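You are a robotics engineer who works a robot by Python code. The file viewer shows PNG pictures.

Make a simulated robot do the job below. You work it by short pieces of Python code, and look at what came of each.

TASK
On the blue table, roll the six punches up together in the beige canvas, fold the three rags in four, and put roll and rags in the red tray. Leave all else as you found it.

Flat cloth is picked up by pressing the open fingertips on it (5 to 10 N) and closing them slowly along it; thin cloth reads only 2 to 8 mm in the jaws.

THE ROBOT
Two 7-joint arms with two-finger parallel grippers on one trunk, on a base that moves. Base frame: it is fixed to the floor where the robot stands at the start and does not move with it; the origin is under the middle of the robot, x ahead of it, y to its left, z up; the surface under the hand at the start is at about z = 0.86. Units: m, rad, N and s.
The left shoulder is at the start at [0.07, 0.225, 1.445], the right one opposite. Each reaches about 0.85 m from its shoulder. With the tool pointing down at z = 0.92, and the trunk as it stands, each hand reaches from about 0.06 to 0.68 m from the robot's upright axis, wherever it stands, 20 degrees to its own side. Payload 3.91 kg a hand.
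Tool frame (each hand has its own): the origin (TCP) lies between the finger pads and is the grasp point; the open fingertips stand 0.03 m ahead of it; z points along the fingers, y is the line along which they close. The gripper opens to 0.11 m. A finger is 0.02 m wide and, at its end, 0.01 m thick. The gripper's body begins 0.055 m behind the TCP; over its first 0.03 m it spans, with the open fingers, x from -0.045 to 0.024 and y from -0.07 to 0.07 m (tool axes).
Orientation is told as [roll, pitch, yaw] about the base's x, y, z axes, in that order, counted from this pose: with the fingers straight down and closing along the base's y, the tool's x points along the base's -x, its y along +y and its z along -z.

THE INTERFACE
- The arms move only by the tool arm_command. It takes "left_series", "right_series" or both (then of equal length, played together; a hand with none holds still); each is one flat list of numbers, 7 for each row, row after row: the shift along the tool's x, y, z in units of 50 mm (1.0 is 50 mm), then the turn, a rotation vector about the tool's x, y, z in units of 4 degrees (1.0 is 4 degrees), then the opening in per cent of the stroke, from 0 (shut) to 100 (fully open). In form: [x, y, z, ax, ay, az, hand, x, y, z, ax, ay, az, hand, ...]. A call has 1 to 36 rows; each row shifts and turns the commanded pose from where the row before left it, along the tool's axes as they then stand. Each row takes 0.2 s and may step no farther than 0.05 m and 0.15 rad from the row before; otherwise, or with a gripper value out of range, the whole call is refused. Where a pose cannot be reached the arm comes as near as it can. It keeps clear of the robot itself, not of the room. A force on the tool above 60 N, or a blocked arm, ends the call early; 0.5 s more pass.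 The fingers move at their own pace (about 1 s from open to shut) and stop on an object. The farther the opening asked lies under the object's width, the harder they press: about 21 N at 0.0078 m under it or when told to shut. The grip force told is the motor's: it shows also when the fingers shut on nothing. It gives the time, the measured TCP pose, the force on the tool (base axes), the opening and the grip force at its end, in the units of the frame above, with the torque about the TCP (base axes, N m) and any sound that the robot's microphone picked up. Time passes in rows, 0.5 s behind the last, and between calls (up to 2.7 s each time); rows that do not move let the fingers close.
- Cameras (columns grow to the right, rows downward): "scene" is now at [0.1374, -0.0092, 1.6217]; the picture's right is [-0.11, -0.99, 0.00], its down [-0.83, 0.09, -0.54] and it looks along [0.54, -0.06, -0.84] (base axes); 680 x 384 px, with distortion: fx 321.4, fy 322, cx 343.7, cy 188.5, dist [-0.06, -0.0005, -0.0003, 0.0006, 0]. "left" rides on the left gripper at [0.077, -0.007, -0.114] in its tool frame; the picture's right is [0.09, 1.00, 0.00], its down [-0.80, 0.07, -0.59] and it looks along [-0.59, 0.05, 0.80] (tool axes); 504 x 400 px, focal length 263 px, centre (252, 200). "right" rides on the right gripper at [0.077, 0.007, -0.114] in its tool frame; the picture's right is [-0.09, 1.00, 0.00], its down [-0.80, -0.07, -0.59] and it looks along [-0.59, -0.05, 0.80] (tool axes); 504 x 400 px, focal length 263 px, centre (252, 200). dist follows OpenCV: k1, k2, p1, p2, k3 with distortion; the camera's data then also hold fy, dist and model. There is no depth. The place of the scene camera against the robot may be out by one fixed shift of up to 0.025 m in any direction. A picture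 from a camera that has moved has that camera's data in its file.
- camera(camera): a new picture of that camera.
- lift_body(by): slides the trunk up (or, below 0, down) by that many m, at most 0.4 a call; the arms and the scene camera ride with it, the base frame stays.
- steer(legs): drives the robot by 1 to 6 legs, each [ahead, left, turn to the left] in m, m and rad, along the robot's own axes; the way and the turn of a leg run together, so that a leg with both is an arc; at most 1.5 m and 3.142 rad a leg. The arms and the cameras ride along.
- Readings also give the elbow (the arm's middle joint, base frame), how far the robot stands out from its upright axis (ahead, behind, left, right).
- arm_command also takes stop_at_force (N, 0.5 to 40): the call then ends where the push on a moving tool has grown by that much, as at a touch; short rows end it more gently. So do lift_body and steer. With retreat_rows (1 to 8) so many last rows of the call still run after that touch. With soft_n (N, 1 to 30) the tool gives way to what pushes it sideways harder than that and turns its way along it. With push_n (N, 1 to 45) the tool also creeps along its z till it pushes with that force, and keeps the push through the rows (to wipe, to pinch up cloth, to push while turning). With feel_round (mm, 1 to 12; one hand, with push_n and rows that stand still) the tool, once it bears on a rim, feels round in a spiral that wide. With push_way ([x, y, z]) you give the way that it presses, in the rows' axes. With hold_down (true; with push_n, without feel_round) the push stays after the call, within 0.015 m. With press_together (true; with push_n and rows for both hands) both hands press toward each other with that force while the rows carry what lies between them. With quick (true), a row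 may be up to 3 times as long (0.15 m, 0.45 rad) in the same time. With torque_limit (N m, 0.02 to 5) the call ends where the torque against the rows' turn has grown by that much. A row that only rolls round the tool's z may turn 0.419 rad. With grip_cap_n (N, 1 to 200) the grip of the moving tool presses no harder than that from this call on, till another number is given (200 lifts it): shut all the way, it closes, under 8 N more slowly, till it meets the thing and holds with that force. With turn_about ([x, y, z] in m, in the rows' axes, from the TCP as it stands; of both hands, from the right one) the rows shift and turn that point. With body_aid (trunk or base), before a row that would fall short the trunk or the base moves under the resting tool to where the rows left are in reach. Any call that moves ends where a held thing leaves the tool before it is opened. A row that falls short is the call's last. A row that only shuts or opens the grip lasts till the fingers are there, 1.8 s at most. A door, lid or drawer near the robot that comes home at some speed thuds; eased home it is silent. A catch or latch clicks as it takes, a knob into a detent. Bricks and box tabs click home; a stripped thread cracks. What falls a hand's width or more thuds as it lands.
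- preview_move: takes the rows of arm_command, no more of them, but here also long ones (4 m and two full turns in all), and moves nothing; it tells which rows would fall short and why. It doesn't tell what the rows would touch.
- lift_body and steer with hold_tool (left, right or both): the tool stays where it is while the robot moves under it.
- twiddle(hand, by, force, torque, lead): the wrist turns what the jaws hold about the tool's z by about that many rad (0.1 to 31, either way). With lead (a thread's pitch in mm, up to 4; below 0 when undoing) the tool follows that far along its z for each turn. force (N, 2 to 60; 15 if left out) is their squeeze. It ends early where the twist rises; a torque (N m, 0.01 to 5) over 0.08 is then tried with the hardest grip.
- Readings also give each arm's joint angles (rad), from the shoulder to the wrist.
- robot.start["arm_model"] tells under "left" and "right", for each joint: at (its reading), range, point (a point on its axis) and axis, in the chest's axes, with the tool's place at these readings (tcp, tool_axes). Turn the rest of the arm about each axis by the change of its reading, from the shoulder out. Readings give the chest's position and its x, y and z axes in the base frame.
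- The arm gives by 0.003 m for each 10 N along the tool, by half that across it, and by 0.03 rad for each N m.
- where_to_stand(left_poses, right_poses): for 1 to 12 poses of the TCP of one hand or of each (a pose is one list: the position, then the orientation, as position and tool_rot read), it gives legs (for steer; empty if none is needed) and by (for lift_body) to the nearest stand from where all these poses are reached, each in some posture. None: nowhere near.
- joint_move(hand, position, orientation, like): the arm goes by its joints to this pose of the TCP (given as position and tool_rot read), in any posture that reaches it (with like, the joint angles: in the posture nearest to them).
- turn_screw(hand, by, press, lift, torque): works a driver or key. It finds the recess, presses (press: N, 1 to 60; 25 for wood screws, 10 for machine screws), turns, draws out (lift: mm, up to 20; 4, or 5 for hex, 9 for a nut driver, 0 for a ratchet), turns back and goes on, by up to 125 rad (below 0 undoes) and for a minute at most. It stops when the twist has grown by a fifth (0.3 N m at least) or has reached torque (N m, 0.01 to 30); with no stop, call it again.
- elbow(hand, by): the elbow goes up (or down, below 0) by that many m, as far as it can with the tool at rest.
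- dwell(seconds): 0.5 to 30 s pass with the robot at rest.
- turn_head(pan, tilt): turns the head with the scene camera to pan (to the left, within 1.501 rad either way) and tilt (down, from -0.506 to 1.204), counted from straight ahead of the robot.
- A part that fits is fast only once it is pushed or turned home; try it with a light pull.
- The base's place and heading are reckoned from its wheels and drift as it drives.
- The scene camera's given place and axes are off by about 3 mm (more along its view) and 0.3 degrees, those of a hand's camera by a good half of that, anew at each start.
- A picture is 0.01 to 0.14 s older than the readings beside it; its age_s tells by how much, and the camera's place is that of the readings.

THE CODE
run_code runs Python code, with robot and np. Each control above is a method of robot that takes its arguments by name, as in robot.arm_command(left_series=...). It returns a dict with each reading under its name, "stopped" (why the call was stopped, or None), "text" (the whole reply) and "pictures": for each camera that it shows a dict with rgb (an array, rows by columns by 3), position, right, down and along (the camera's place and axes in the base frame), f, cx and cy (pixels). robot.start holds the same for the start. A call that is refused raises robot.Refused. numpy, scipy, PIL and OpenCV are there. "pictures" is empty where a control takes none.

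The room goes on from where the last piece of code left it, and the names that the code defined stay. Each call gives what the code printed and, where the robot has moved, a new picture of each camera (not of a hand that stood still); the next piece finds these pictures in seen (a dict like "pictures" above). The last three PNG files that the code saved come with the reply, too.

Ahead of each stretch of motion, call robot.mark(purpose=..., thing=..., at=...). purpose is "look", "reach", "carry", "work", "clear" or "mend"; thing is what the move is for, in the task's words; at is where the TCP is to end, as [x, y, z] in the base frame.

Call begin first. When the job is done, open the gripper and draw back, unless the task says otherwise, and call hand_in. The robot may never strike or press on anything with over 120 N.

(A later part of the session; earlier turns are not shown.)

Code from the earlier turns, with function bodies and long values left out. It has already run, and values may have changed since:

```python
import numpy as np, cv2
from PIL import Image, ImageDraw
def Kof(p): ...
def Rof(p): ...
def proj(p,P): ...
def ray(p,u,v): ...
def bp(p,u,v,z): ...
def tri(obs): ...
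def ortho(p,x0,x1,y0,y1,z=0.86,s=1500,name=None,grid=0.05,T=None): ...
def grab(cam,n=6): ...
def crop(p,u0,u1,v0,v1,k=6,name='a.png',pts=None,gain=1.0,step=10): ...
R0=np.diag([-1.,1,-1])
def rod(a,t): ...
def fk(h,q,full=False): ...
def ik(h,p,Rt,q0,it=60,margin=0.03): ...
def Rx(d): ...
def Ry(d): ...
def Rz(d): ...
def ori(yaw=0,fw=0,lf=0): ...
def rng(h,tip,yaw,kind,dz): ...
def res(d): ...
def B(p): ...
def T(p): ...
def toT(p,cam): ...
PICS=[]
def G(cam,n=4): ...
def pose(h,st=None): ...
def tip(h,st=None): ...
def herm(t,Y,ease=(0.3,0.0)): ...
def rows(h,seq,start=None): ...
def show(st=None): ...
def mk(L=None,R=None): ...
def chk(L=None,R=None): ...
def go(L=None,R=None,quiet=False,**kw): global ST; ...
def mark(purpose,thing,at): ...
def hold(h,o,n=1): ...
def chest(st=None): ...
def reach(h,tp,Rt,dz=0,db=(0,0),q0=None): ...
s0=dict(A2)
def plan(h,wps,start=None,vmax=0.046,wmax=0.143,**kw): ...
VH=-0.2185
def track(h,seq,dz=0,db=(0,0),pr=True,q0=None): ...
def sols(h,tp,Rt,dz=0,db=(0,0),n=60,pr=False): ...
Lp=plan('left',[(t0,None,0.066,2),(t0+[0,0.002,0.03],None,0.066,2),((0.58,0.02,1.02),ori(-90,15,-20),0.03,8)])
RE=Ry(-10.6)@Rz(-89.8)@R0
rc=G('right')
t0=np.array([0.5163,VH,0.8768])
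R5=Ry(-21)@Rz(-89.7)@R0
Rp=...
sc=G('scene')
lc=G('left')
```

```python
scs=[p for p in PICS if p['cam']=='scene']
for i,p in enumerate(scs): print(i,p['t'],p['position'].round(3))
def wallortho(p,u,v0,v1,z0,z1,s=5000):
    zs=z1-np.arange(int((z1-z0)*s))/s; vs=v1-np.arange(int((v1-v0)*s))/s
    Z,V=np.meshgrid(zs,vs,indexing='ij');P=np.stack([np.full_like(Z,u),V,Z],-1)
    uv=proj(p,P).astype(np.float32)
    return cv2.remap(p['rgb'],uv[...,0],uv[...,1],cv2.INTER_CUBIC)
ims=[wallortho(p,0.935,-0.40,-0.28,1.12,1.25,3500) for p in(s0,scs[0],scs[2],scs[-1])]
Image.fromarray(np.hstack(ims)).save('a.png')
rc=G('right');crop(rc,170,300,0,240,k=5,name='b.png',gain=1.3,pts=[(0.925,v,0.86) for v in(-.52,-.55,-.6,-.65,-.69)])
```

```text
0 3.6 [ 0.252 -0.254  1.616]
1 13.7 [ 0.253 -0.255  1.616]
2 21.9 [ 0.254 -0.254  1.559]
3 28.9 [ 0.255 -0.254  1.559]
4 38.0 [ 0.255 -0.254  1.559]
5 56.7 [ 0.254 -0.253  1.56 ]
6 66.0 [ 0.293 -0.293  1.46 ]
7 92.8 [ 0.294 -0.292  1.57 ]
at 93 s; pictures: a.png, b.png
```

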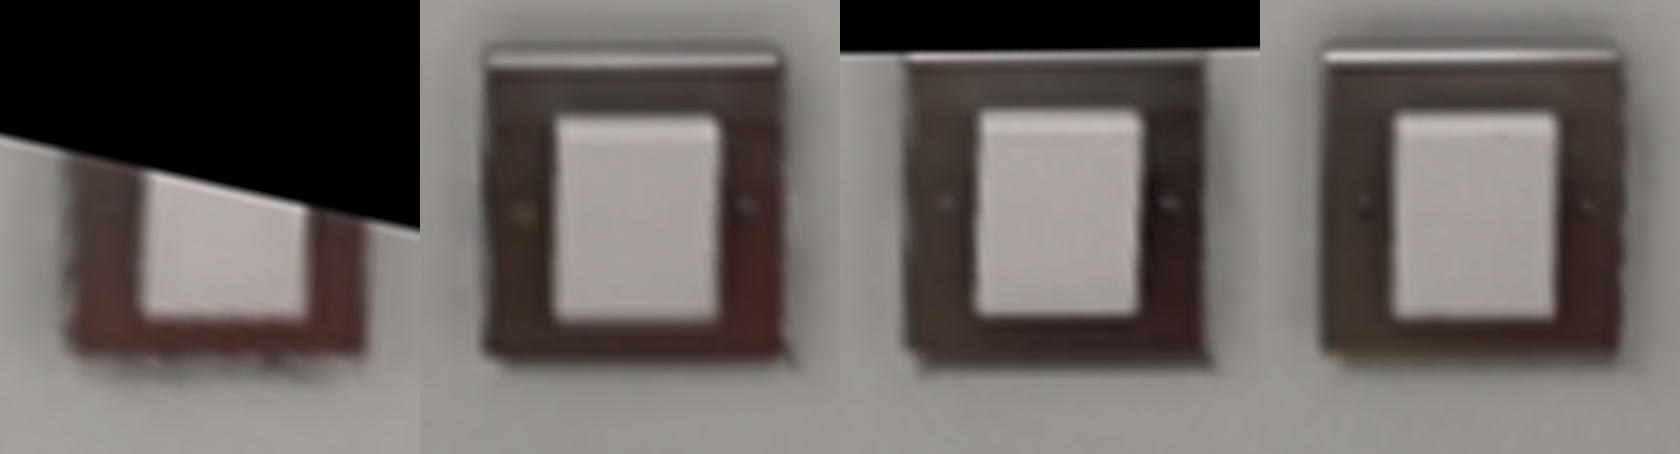

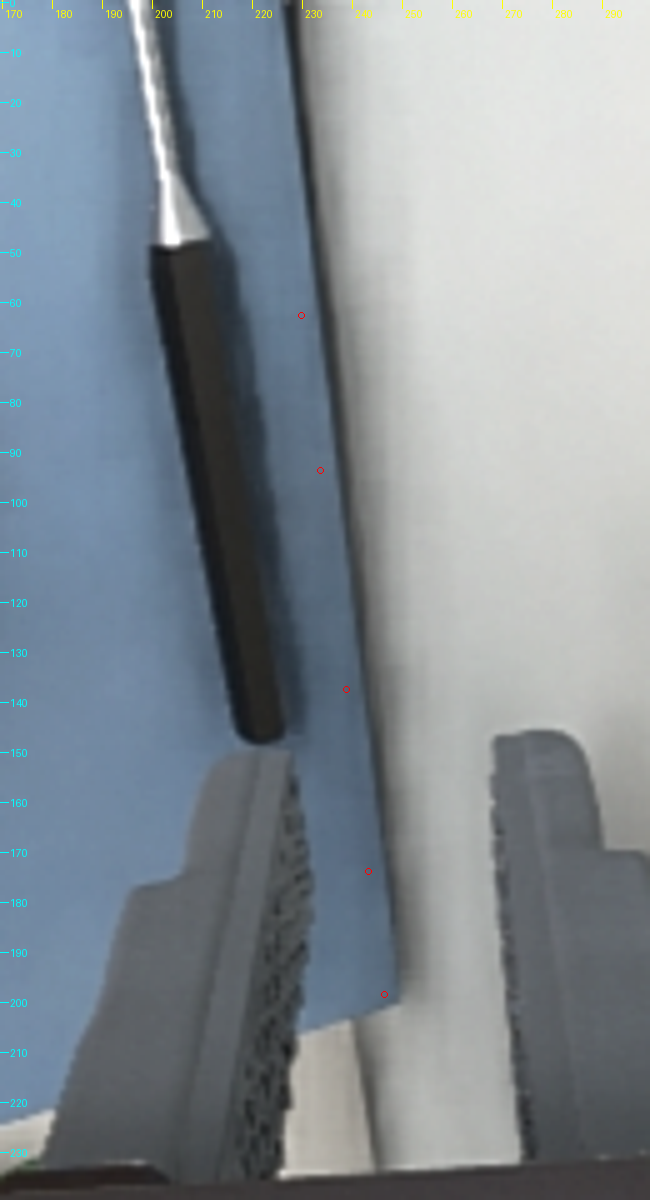

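```python
mark('reach','punch',(0.892,-0.552,0.896))
ST=robot.lift_body(by=-0.11);show()
rc=G('right');ortho(rc,0.83,0.95,-0.66,-0.46,z=0.866,s=6000,name='a.png',grid=0.01)
```

```text
left tip [0.5796 0.0195 0.9119] z [ 0.259 -0.33  -0.908] x [ 0.     0.94  -0.342] open 0.0316 gf 0.0 F [-1.6 -2.2 -0.8] q [ 1.18  1.51 -1.56  2.02 -0.85  0.01  0.49]
right tip [ 0.8885 -0.5534  0.898 ] z [ 0.36  -0.003 -0.933] x [-0.002  1.    -0.004] open 0.0218 gf 0.0 F [ 1.4 -0.5  0.1] q [ 0.81 -0.06  0.16  0.86  0.41 -1.27  1.06]
t 94.7 stopped None chest [ 0.157 -0.287  1.289] {'stops so far': 2}
at 95 s; pictures: scene, right, left, a.png
```

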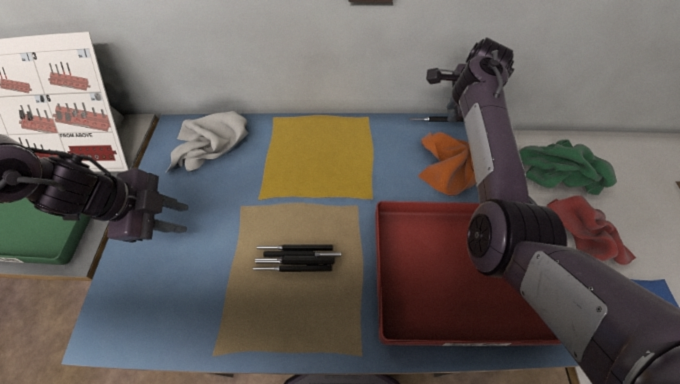

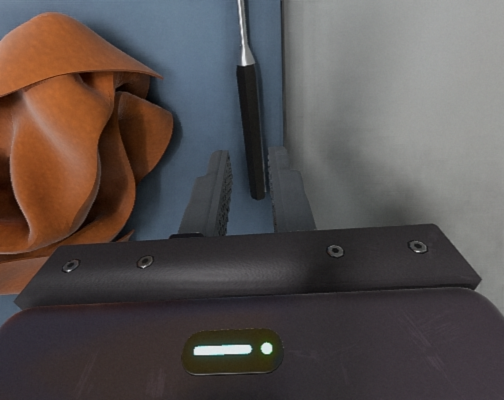

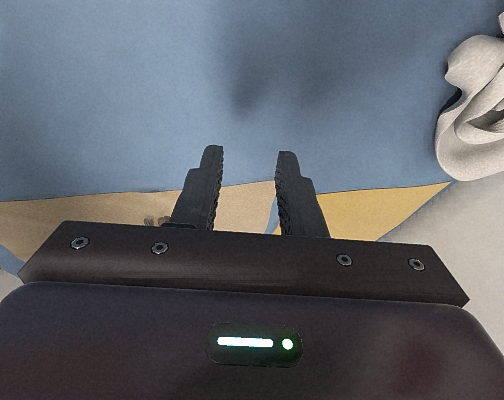

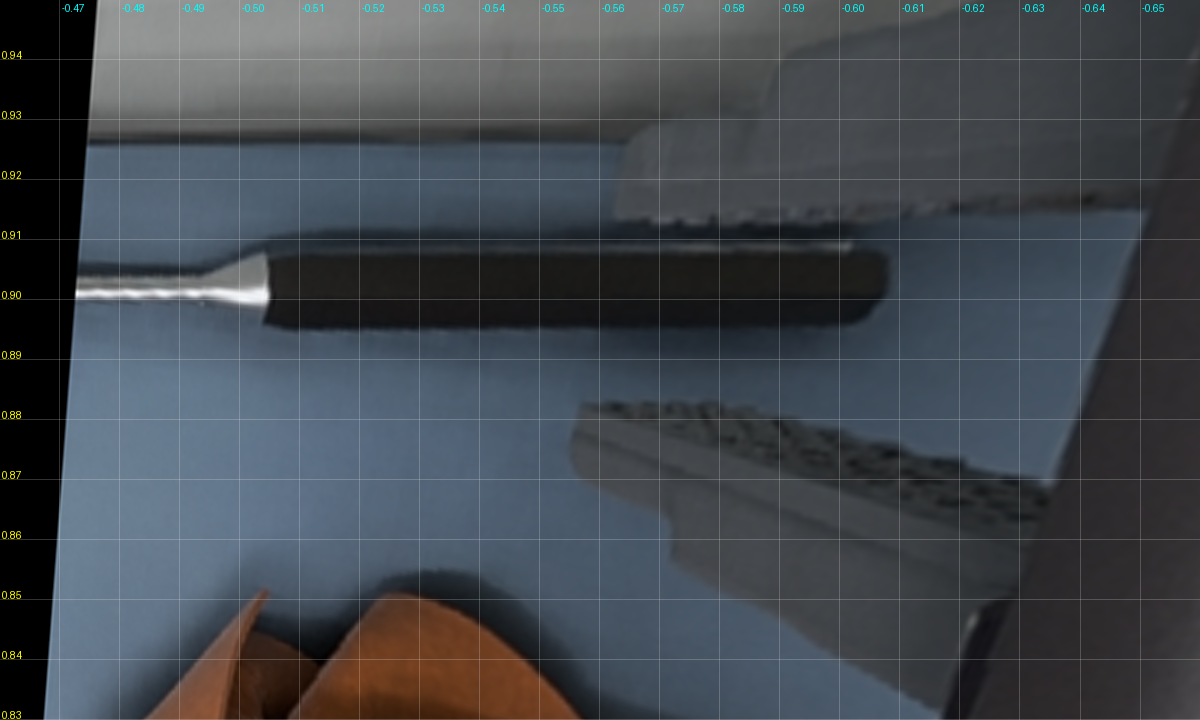

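```python
R5=Ry(-19.5)@Rz(-89.7)@R0
Rp=plan('right',[((0.8985,-0.551,0.877),R5,0.0185,3),((0.9035,-0.551,0.864),R5,0.0185,5)],ease=(0.8,0.9))
track('right',Rp);chk(R=Rp)
mark('reach','punch',(0.892,-0.551,0.895))
go(R=Rp,stop_at_force=5)
rc=G('right');crop(rc,170,340,30,240,k=5,name='b.png',gain=1.8)
```

```text
right min J6 -1.23 max err 0.2 last [ 0.96 -0.03  0.21  0.52  0.32 -1.1   1.13  0.14]
right 8 rows; max step 0.009 m 0.012 rad
every row is in reach
left tip [0.58   0.0194 0.9112] z [ 0.259 -0.33  -0.908] x [ 0.     0.94  -0.342] open 0.0316 gf 0.0 F [-1.2 -1.7 -1.6] q [ 1.18  1.51 -1.56  2.02 -0.85  0.01  0.48]
right tip [ 0.9034 -0.5516  0.8664] z [ 0.333  0.001 -0.943] x [-0.002  1.     0.   ] open 0.0189 gf 0.0 F [-0.  -1.3  1. ] q [ 0.93 -0.04  0.2   0.58  0.34 -1.13  1.11]
t 97.4 stopped stopped in row 8 (right hand): the force on the tool changed by as much as was asked; the commanded pose now lies on the row's line, as far along as the tool got chest [ 0.158 -0.287  1.289] {"right joints allow a turn about the tool's z of": [2.443, -5.411], 'stops so far': 2, 'stopped in row 8 (right hand)': "the force on the tool changed by as much as was asked; the commanded pose now lies on the row's line, as far along as the tool got"}
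at 97 s; pictures: scene, right, b.png
```

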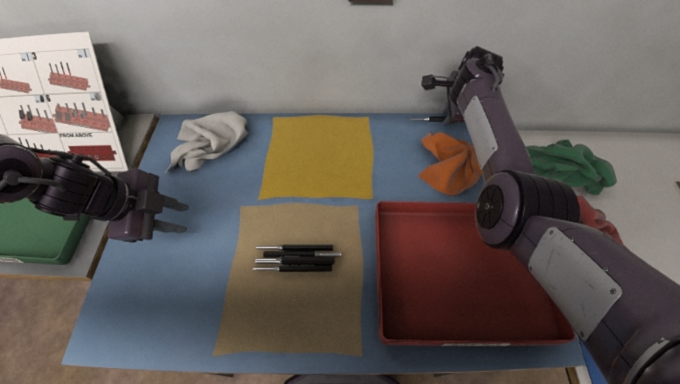

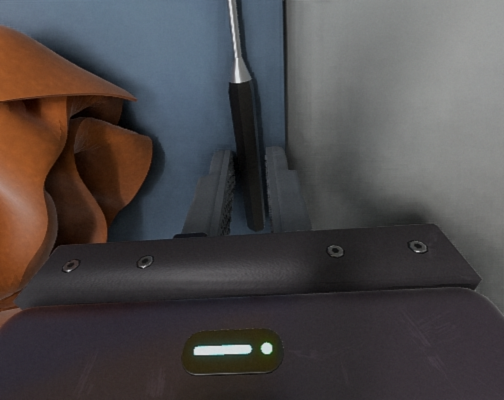

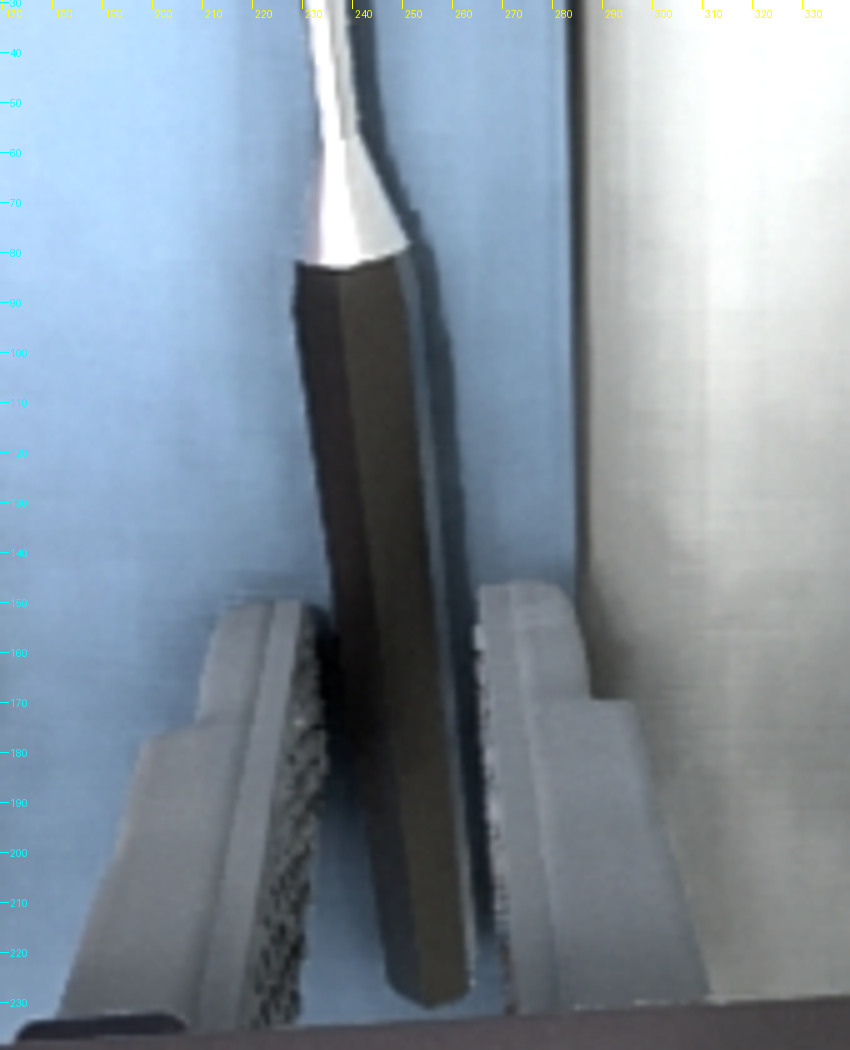

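```python
R5=Ry(-10.5)@Rz(-89.7)@R0
Rp=plan('right',[((0.891,-0.551,0.8653),Ry(-15)@Rz(-89.7)@R0,0.0185,3),((0.878,-0.551,0.8638),R5,0.0185,3),((0.878,-0.551,0.8634),R5,0.0,1),(None,None,0,4)],ease=(0.4,0.3))
track('right',Rp);chk(R=Rp)
mark('reach','punch',(0.8725,-0.551,0.893))
go(R=Rp,grip_cap_n=12)
rc=G('right');crop(rc,170,340,30,240,k=5,name='b.png',gain=1.8)
```

```text
right min J6 -1.24 max err 0.2 last [ 1.02 -0.01  0.15  0.43  0.36 -1.24  1.14  0.02]
right 11 rows; max step 0.004 m 0.032 rad
every row is in reach
left tip [0.5802 0.0194 0.9112] z [ 0.259 -0.33  -0.908] x [ 0.     0.94  -0.342] open 0.0316 gf 0.1 F [-1.3 -1.8 -1.6] q [ 1.18  1.51 -1.56  2.02 -0.85  0.01  0.48]
right tip [ 0.8777 -0.5501  0.8636] z [ 0.182  0.004 -0.983] x [-0.01   1.     0.002] open 0.013 gf 10.6 F [0.4 0.7 0.7] q [ 0.98 -0.02  0.14  0.5   0.38 -1.27  1.11]
t 101.2 stopped None chest [ 0.158 -0.287  1.289] {'left_mean force': [-0.53, -2.04, -1.59], 'right_mean force': [-0.23, 1.11, 1.26], "right joints allow a turn about the tool's z of": [2.094, -5.061], 'stops so far': 2}
at 101 s; pictures: scene, right, b.png
```

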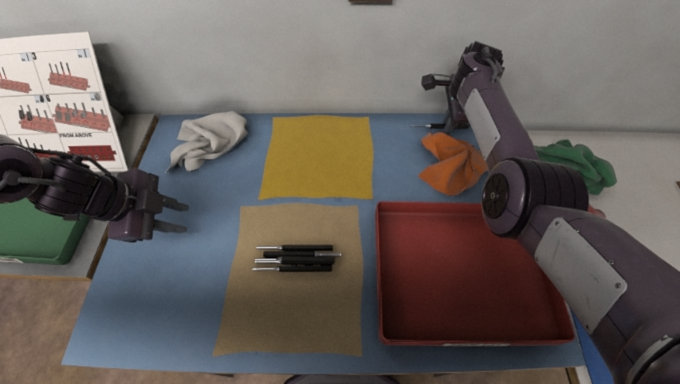

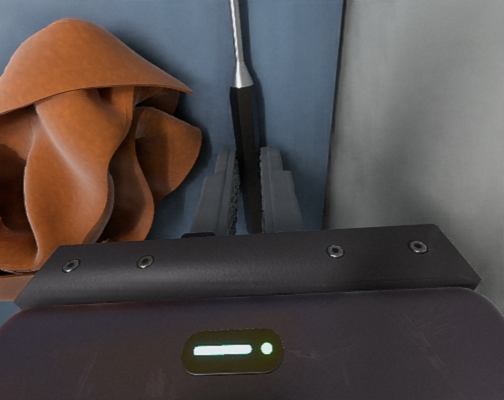

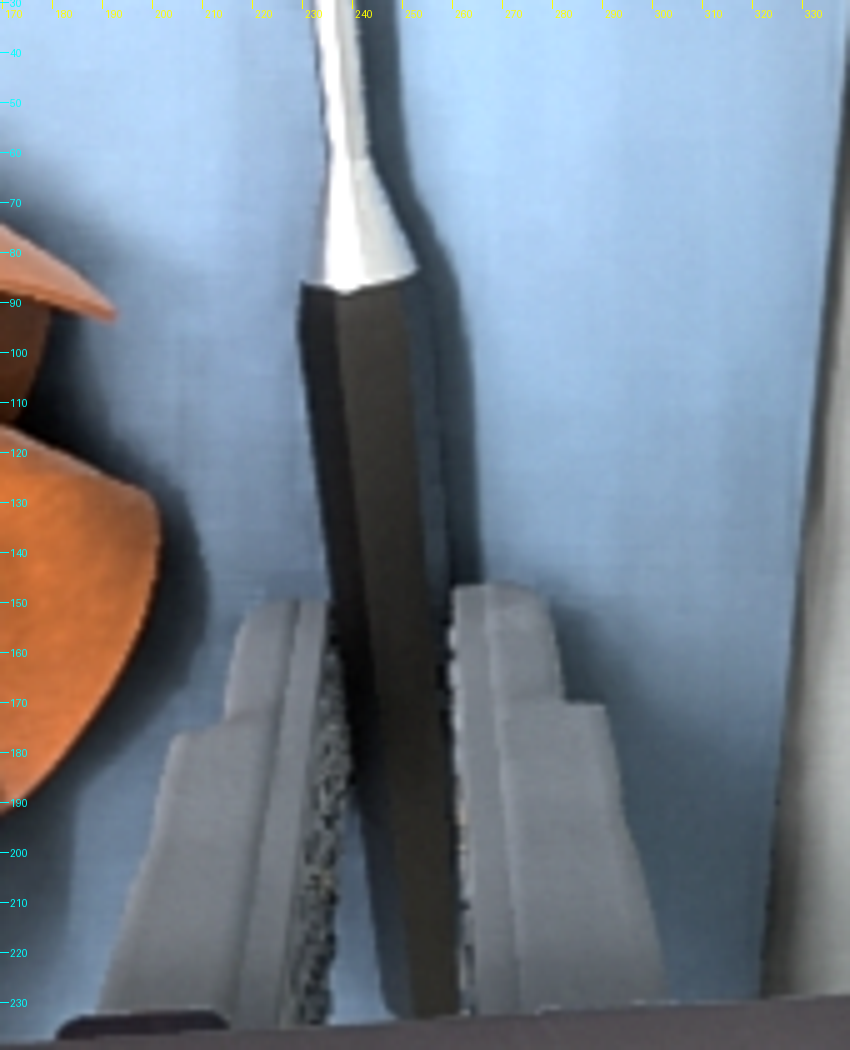

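```python
mark('carry','punch',(0.5405,VH,0.906))
ST=robot.lift_body(by=0.155);show()
RE=Ry(-10.5)@Rz(-89.8)@R0
Rp=plan('right',[((0.72,-0.40,0.975),Ry(-12)@Rz(-90)@R0,0,6),((0.575,-0.245,0.91),Ry(-11)@Rz(-90)@R0,0,6),((0.5455,VH+0.004,0.8835),RE,0,4)],ease=(0.5,0.2))
track('right',Rp);chk(R=Rp)
if ST['right_opening']>0.01:
    go(R=Rp)
rc=G('right');ortho(rc,0.46,0.59,-0.30,-0.10,z=0.873,s=6000,name='a.png',grid=0.01,)
print(rc['position'])
```

```text
left tip [0.5807 0.0198 1.0655] z [ 0.259 -0.33  -0.908] x [ 0.     0.94  -0.342] open 0.0316 gf 0.1 F [-0.3  0.1 -2.5] q [ 1.21  1.51 -1.58  2.02 -0.84  0.01  0.48]
right tip [ 0.8777 -0.5499  1.0177] z [ 0.182  0.004 -0.983] x [-0.01   1.     0.002] open 0.013 gf 10.5 F [ 0.1  0.2 -0.2] q [ 0.98 -0.02  0.15  0.5   0.39 -1.27  1.1 ]
t 103.6 stopped None chest [ 0.159 -0.287  1.444] {'stops so far': 2}
right min J6 -1.46 max err 0.2 last [ 0.01 -0.32 -0.75  1.25  1.01 -1.15  1.35  0.08]
right 16 rows; max step 0.043 m 0.005 rad
every row is in reach
left tip [0.5802 0.0198 1.0663] z [ 0.258 -0.331 -0.908] x [ 0.002  0.94  -0.342] open 0.0316 gf 0.1 F [ 0.2 -1.5 -2.1] q [ 1.21  1.5  -1.58  2.01 -0.85  0.01  0.49]
right tip [ 0.5452 -0.2146  0.8838] z [ 0.181 -0.    -0.983] x [0. 1. 0.] open 0.013 gf 10.3 F [ 1.6  0.6 -0.2] q [ 0.08 -0.12 -0.91  1.34  0.68 -1.32  1.82]
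t 107.9 stopped None chest [ 0.156 -0.285  1.444] {"right joints allow a turn about the tool's z of": [0.0, -6.283], 'stops so far': 2}
[ 0.52610811 -0.13715573  1.0274    ]
at 108 s; pictures: scene, right, left, a.png
```

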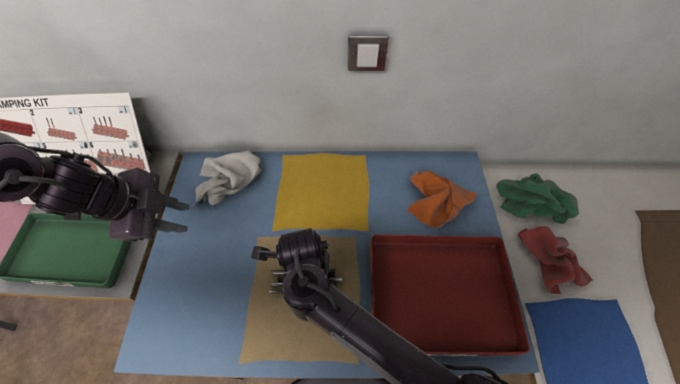

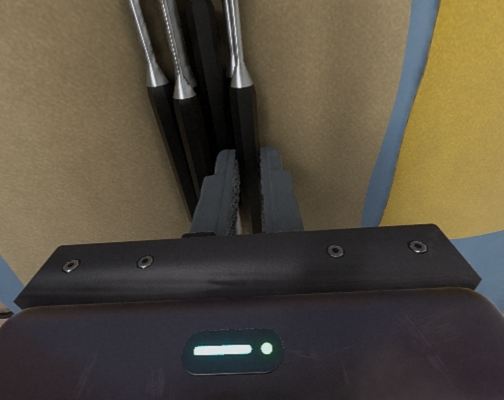

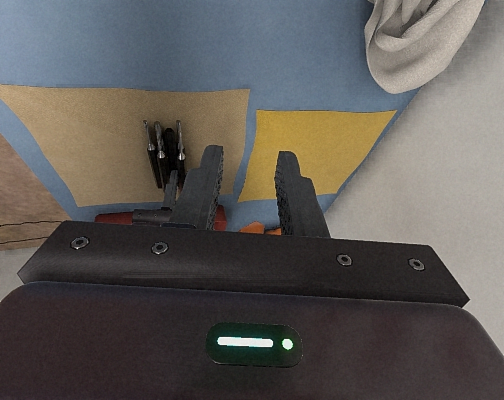

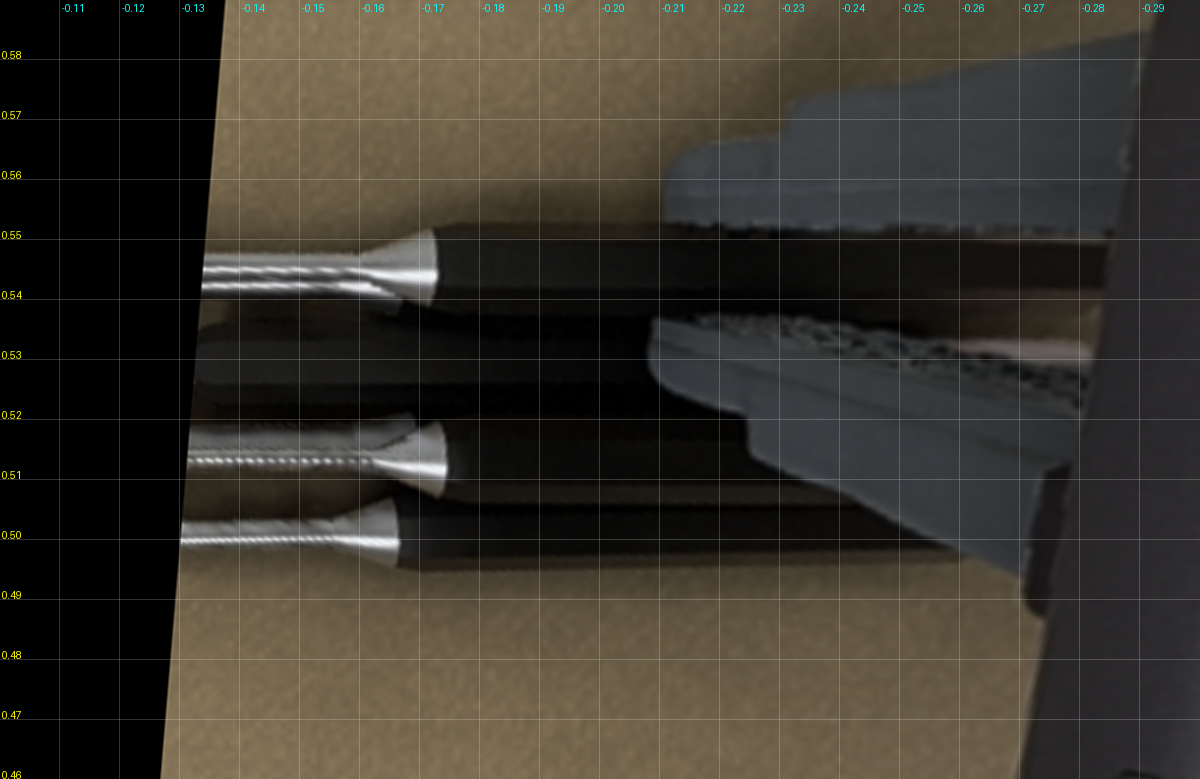

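```python
t0=np.array([0.5455,VH+0.004,0.8768])
Rp=plan('right',[(t0,RE,0,3),(t0,None,0,1),(t0+[0.0008,0,0.0004],None,0.0175,1),(t0+[0.0012,0,0.001],None,0.0175,2),(t0+[-0.002,-0.002,0.03],ori(-88,9),0.02,3),((0.59,-0.27,0.925),ori(0,6),0.03,11),((0.626,-0.285,0.885),ori(90,0),0.032,13)])
Lp=plan('left',[(None,None,0.032,18),((0.615,-0.07,0.93),ori(-90,4,-6),0.032,9),((0.624,-0.105,0.885),ori(-90,0),0.032,len(Rp)-27)],ease=(0,0.4))
track('left',Lp);track('right',Rp);chk(Lp,Rp)
```

```text
left min J6 -0.27 max err 0.2 last [ 1.1   0.55 -1.74  1.28 -1.05 -0.27  0.69  0.08]
right min J6 -1.52 max err 0.3 last [ 0.43 -0.06 -0.52  1.03 -0.88 -1.36 -0.2   0.  ]
left 37 rows; max step 0.026 m 0.047 rad
right 37 rows; max step 0.013 m 0.139 rad
Traceback (most recent call last):
  File "code46", line 5, in <module>
    track('left',Lp);track('right',Rp);chk(Lp,Rp)
                                       ~~~^^^^^^^
Refused: series must be a list of 7 to 252 entries
at 108 s; pictures: none, as the robot has not moved
```

```python
Rp=plan('right',[(t0,RE,0,3),(t0,None,0.0175,1),(t0+[0.0008,0,0.0006],None,0.0175,1),(t0+[0.0012,0,0.001],None,0.0175,1),(t0+[-0.002,-0.002,0.03],ori(-88,9),0.02,3),((0.59,-0.27,0.925),ori(0,6),0.03,12),((0.626,-0.285,0.885),ori(90,0),0.032,13)])
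Lp=plan('left',[(None,None,0.032,17),((0.615,-0.07,0.93),ori(-90,4,-6),0.032,9),((0.624,-0.105,0.885),ori(-90,0),0.032,len(Rp)-26)],ease=(0,0.4))
track('left',Lp);track('right',Rp);chk(Lp,Rp)
mark('reach','canvas',(0.626,-0.285,0.915))
go(Lp,Rp)
lc=G('left');rc=G('right')
ortho(lc,0.46,0.70,-0.24,-0.02,z=0.861,s=4500,name='a.png',grid=0.01);ortho(rc,0.46,0.70,-0.38,-0.16,z=0.861,s=4500,name='b.png',grid=0.01)
```

```text
left min J6 -0.27 max err 0.2 last [ 1.1   0.55 -1.74  1.28 -1.05 -0.27  0.69  0.08]
right min J6 -1.52 max err 0.3 last [ 0.43 -0.06 -0.52  1.03 -0.88 -1.36 -0.2   0.  ]
left 36 rows; max step 0.026 m 0.047 rad
right 36 rows; max step 0.013 m 0.139 rad
every row is in reach
left tip [ 0.6238 -0.1053  0.8852] z [ 0.003 -0.004 -1.   ] x [ 0.002  1.    -0.004] open 0.0316 gf 0.1 F [-0.6 -1.3  0.4] q [ 1.07  0.58 -1.69  1.31 -1.06 -0.3   0.67]
right tip [ 0.627  -0.2844  0.8855] z [ 0.    -0.002 -1.   ] x [ 0.007 -1.     0.002] open 0.032 gf 0.0 F [-0.3  0.2  1.3] q [ 0.44 -0.05 -0.55  1.03 -0.95 -1.34 -0.12]
t 116.0 stopped None chest [ 0.159 -0.287  1.444] {"left joints allow a turn about the tool's z of": [4.189, -5.411], "right joints allow a turn about the tool's z of": [1.92, -4.363], 'stops so far': 2}
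at 116 s; pictures: scene, right, left, a.png, b.png
```

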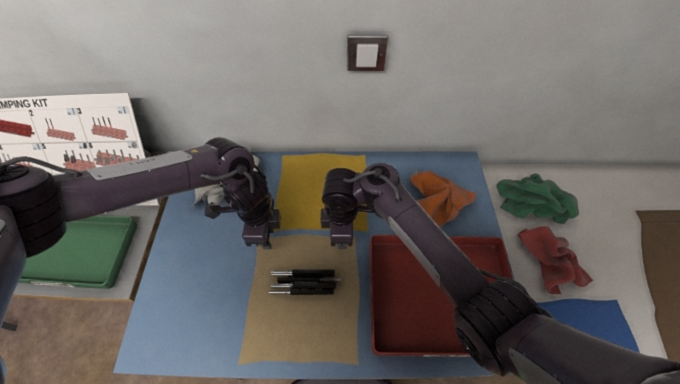

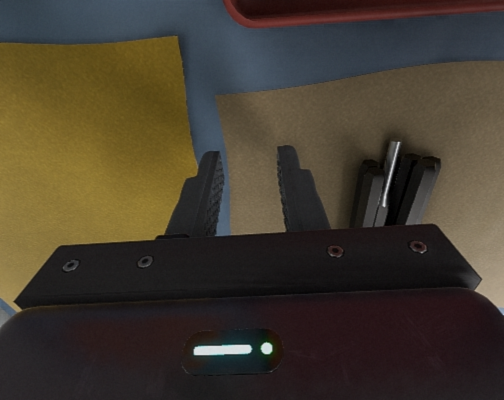

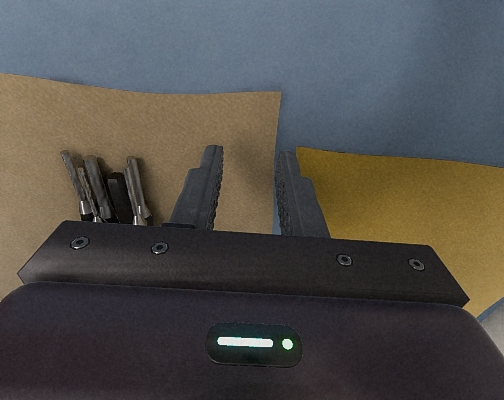

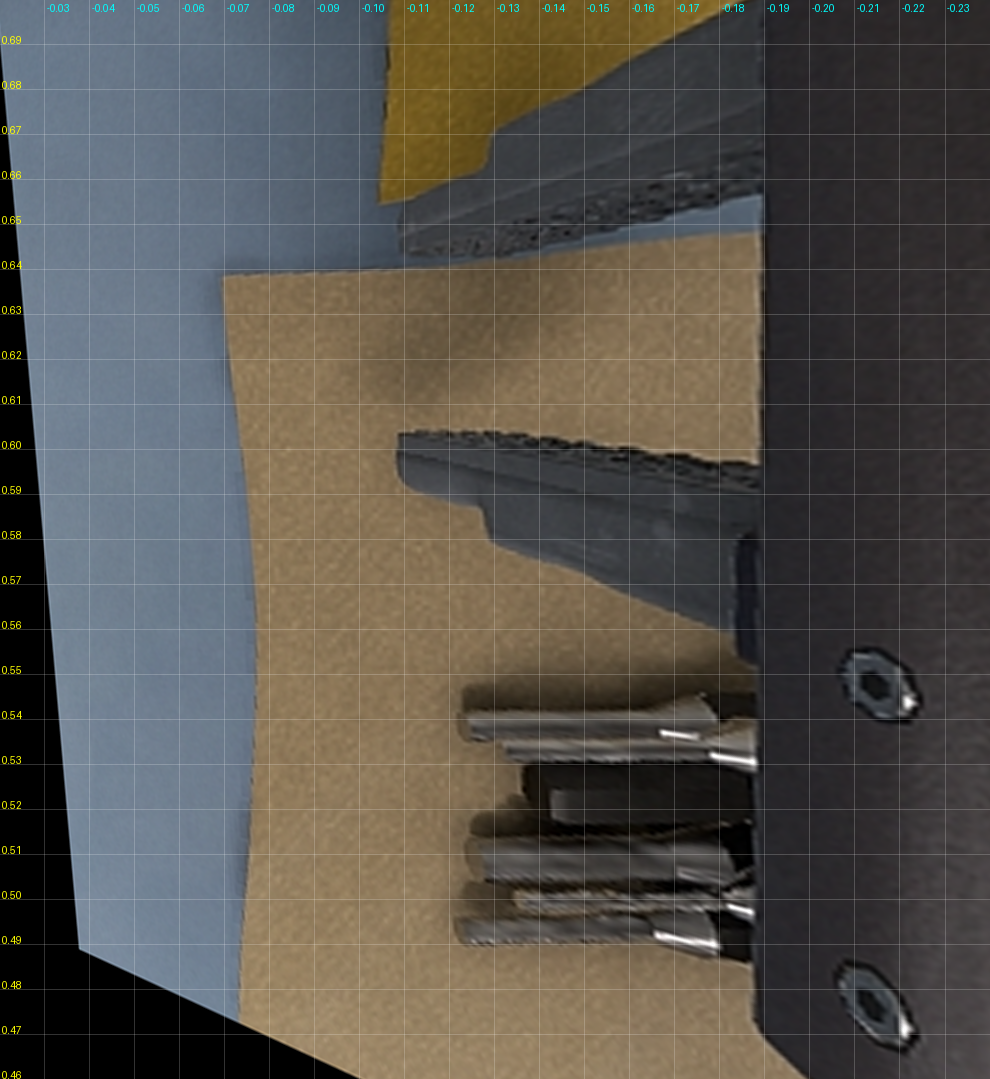

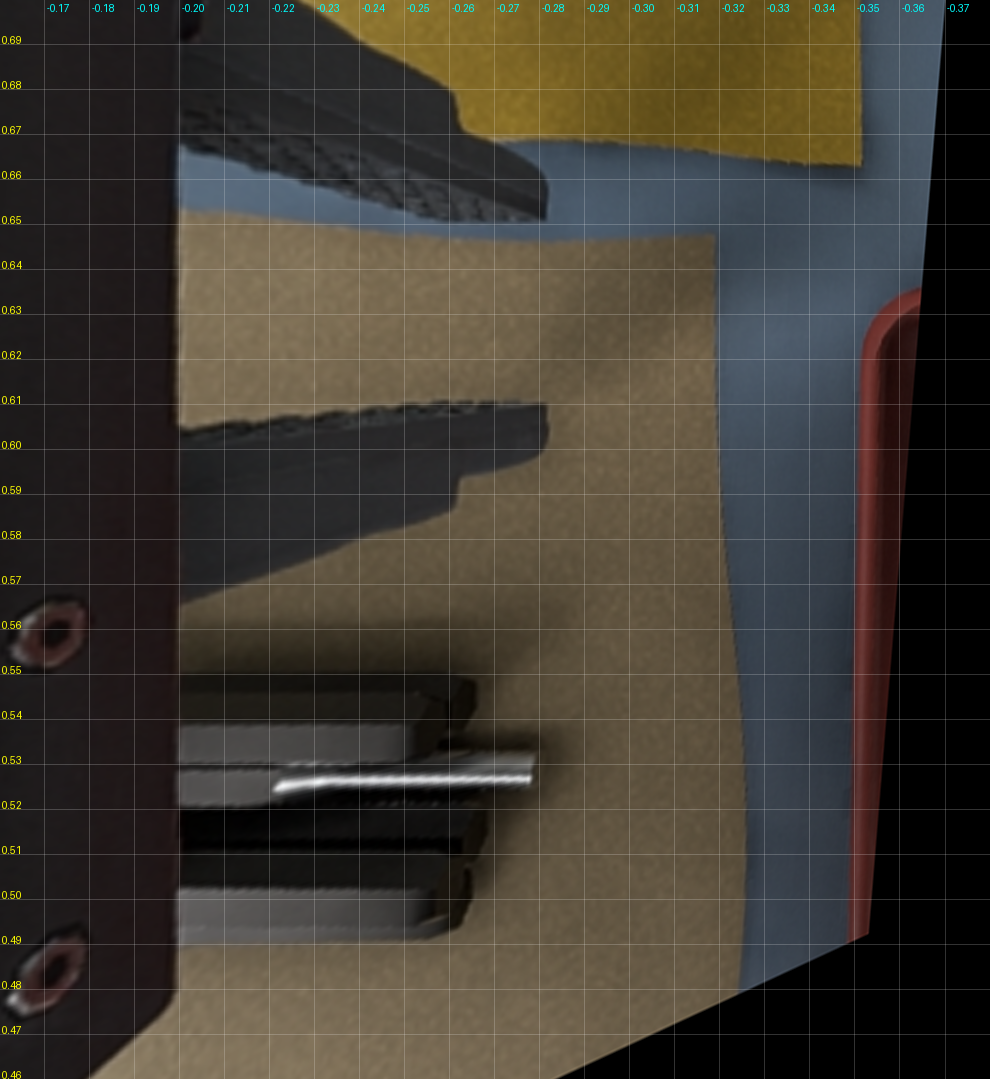

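```python
Lp=plan('left',[((0.619,-0.105,0.8635),ori(-90),0.032,4)],ease=(0.6,0.3))
Rp=plan('right',[((0.6235,-0.285,0.8635),ori(90),0.032,4)],ease=(0.6,0.3))
mark('reach','canvas',(0.619,-0.105,0.891))
go(Lp,Rp)
def pinch_seq(h,w0,shift,n=8,pre=3,post=2):
    p,Rr=pose(h);seq=[(p,Rr,w0)]*pre
    for i in range(1,n+1):
        seq.append((p+np.array(shift)*i/n,Rr,w0*(1-i/n)))
    return seq+[seq[-1]]*post
mark('work','canvas',(0.605,-0.105,0.891))
r=go(pinch_seq('left',0.032,(-0.0145,0,0)),pinch_seq('right',0.032,(-0.0145,0,0)),push_n=7,grip_cap_n=200)
lc=G('left');rc=G('right')
crop(lc,120,380,50,250,k=4,name='a.png',gain=1.4);crop(rc,120,380,50,250,k=4,name='b.png',gain=1.8)
```

```text
left tip [ 0.6201 -0.1043  0.8636] z [ 0.002  0.004 -1.   ] x [0.    1.    0.004] open 0.0316 gf 0.1 F [-0.9 -2.1  0.1] q [ 1.03  0.55 -1.71  1.25 -1.02 -0.3   0.65]
right tip [ 0.6232 -0.2856  0.8635] z [ 0.005 -0.003 -1.   ] x [-0.004 -1.     0.003] open 0.032 gf 0.0 F [-0.2  0.2  1.5] q [ 0.45 -0.02 -0.63  0.99 -0.87 -1.26 -0.13]
t 117.8 stopped None chest [ 0.158 -0.287  1.444] {"left joints allow a turn about the tool's z of": [4.014, -5.236], "right joints allow a turn about the tool's z of": [1.745, -4.363], 'stops so far': 2}
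left tip [ 0.6078 -0.1049  0.8614] z [ 0.004 -0.002 -1.   ] x [-0.002  1.    -0.002] open 0.0061 gf 15.2 F [ 3.3 -2.   7.3] q [ 1.02  0.57 -1.71  1.29 -1.   -0.32  0.66]
right tip [ 0.6104 -0.2848  0.8611] z [ 0.007  0.003 -1.   ] x [-0.006 -1.    -0.003] open 0.0068 gf 13.7 F [1.8 0.2 6.6] q [ 0.42 -0.01 -0.64  1.04 -0.87 -1.26 -0.12]
t 120.7 stopped None chest [ 0.157 -0.287  1.444] {'left_mean force': [3.83, -0.71, 7.22], 'right_mean force': [1.84, 0.81, 7.58], "left joints allow a turn about the tool's z of": [4.189, -5.236], "right joints allow a turn about the tool's z of": [1.92, -4.363], 'stops so far': 2}
at 121 s; pictures: scene, right, left, a.png, b.png
```

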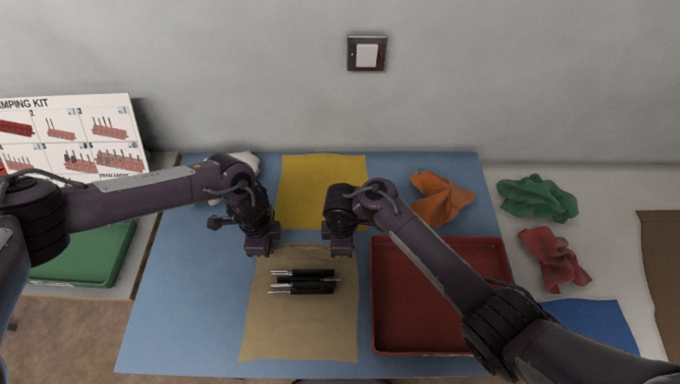

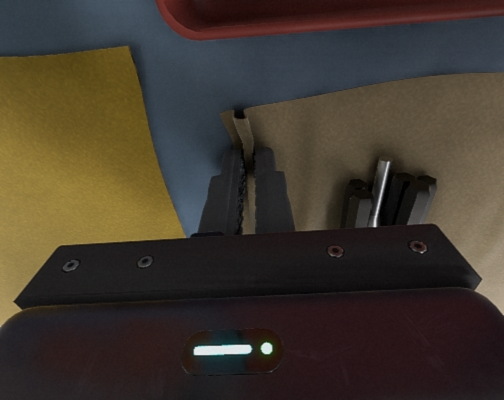

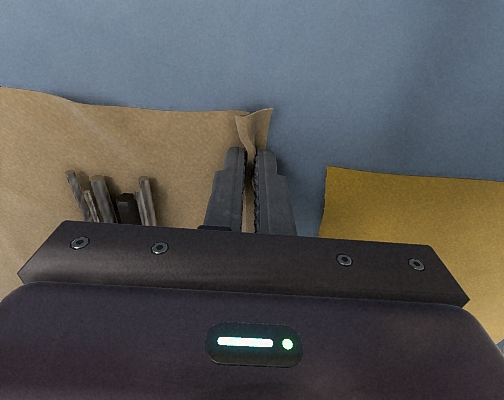

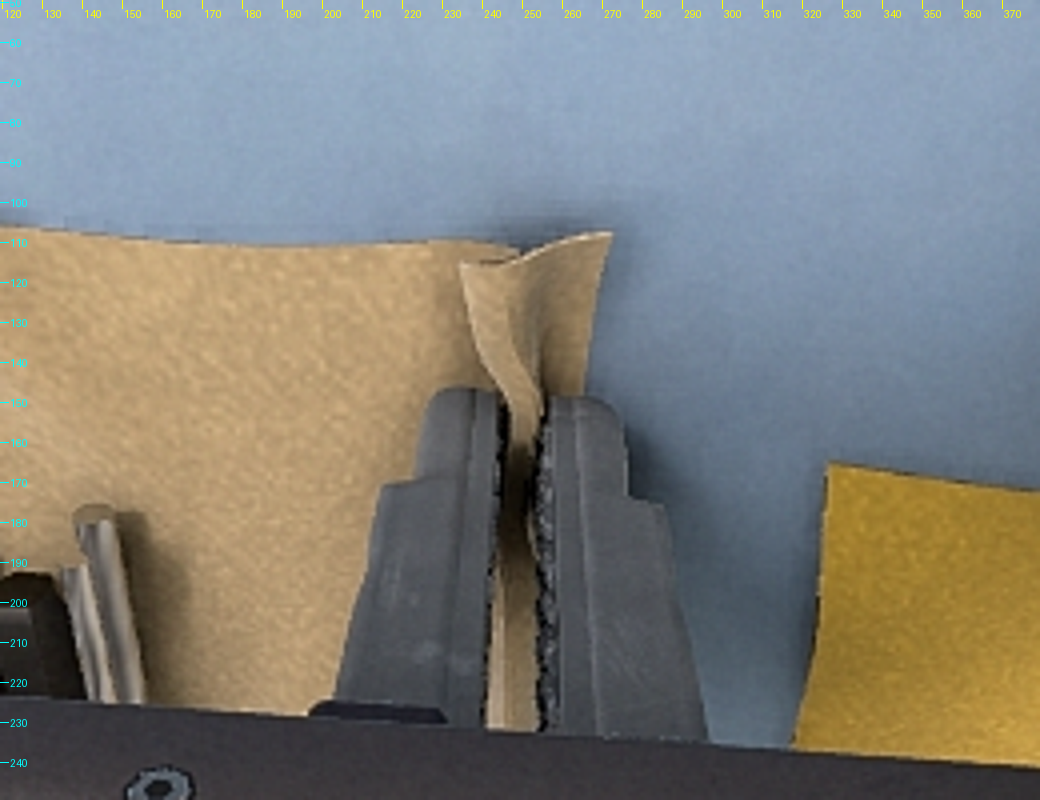

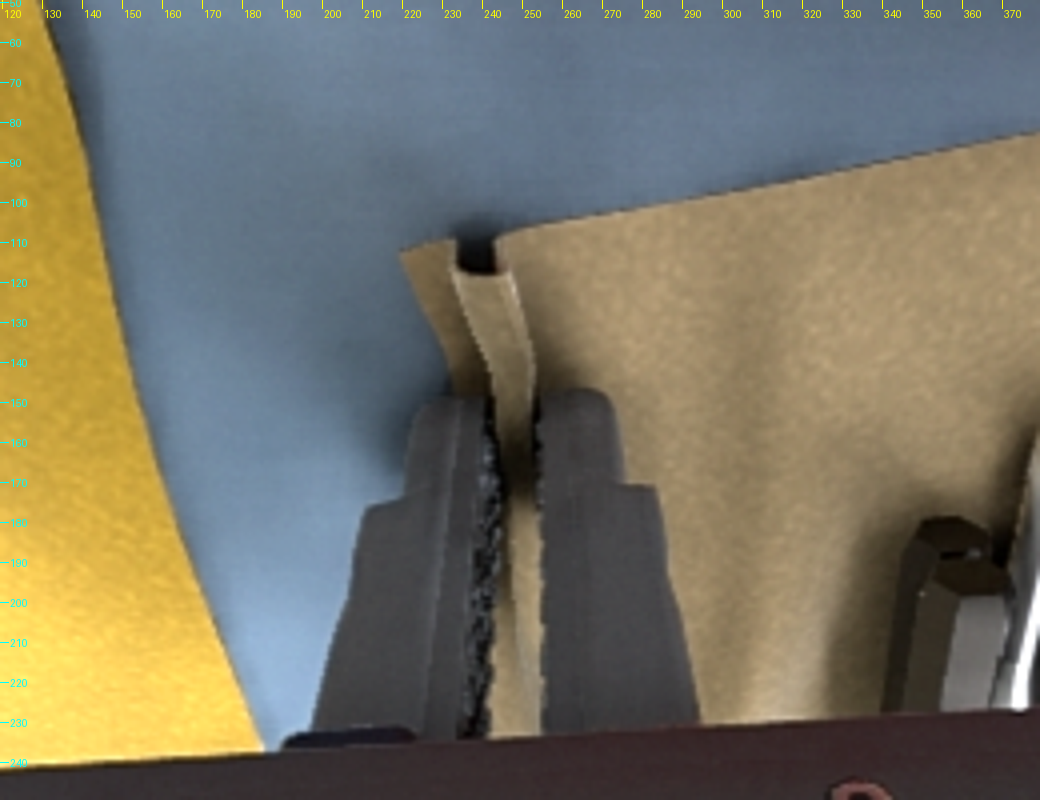

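```python
arc=[(0.598,0.022,5,3),(0.578,0.044,15,3),(0.553,0.055,28,3),(0.533,0.049,40,3),(0.520,0.037,50,3)]
Lp=plan('left',[((u-0.001,-0.105,0.863+h),ori(-90,a),0,n) for u,h,a,n in arc],ease=(0.5,0.2))
Rp=plan('right',[((u+0.001,-0.285,0.863+h),ori(90,a),0,n) for u,h,a,n in arc],ease=(0.5,0.2))
track('left',Lp);track('right',Rp);r=chk(Lp,Rp)
```

```text
left min J6 -1.05 max err 0.2 last [ 0.89  0.64 -2.54  1.77  1.2  -1.03 -0.3   0.  ]
right min J6 -1.46 max err 0.3 last [ 0.98  0.14 -2.39  1.64  0.31 -1.46  0.51  0.01]
left 15 rows; max step 0.012 m 0.078 rad
right 15 rows; max step 0.012 m 0.078 rad
every row is in reach
at 121 s; pictures: scene
```

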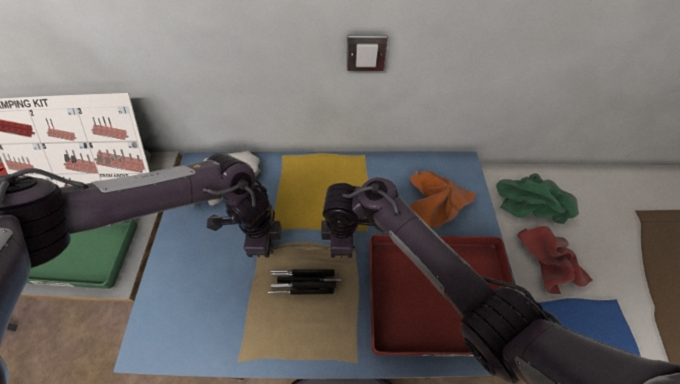

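```python
mark('work','canvas',(0.496,-0.105,0.917))
go(Lp,Rp)
lc=G('left');rc=G('right');sc=G('scene')
crop(lc,60,444,0,250,k=3,name='a.png',gain=1.4,step=20);crop(rc,60,444,0,250,k=3,name='b.png',gain=1.8,step=20)
crop(sc,220,400,210,370,k=6,name='c.png',gain=1.4)
```

```text
left tip [ 0.5168 -0.1052  0.8972] z [ 0.762  0.002 -0.647] x [0.003 1.    0.007] open 0.0022 gf 6.9 F [-0.5 -1.  -1.1] q [ 0.85  0.65 -2.5   1.77  1.21 -1.01 -0.34]
right tip [ 0.5198 -0.2855  0.8976] z [ 0.762 -0.001 -0.648] x [ 0.    -1.     0.002] open 0.002 gf 21.0 F [ 2.9 -0.9  0.8] q [ 0.97  0.14 -2.4   1.64  0.3  -1.46  0.52]
t 124.3 stopped None chest [ 0.157 -0.287  1.444] {"left joints allow a turn about the tool's z of": [2.618, -3.84], "right joints allow a turn about the tool's z of": [4.538, -3.665], 'stops so far': 2}
at 124 s; pictures: scene, right, left, a.png, b.png, c.png
```

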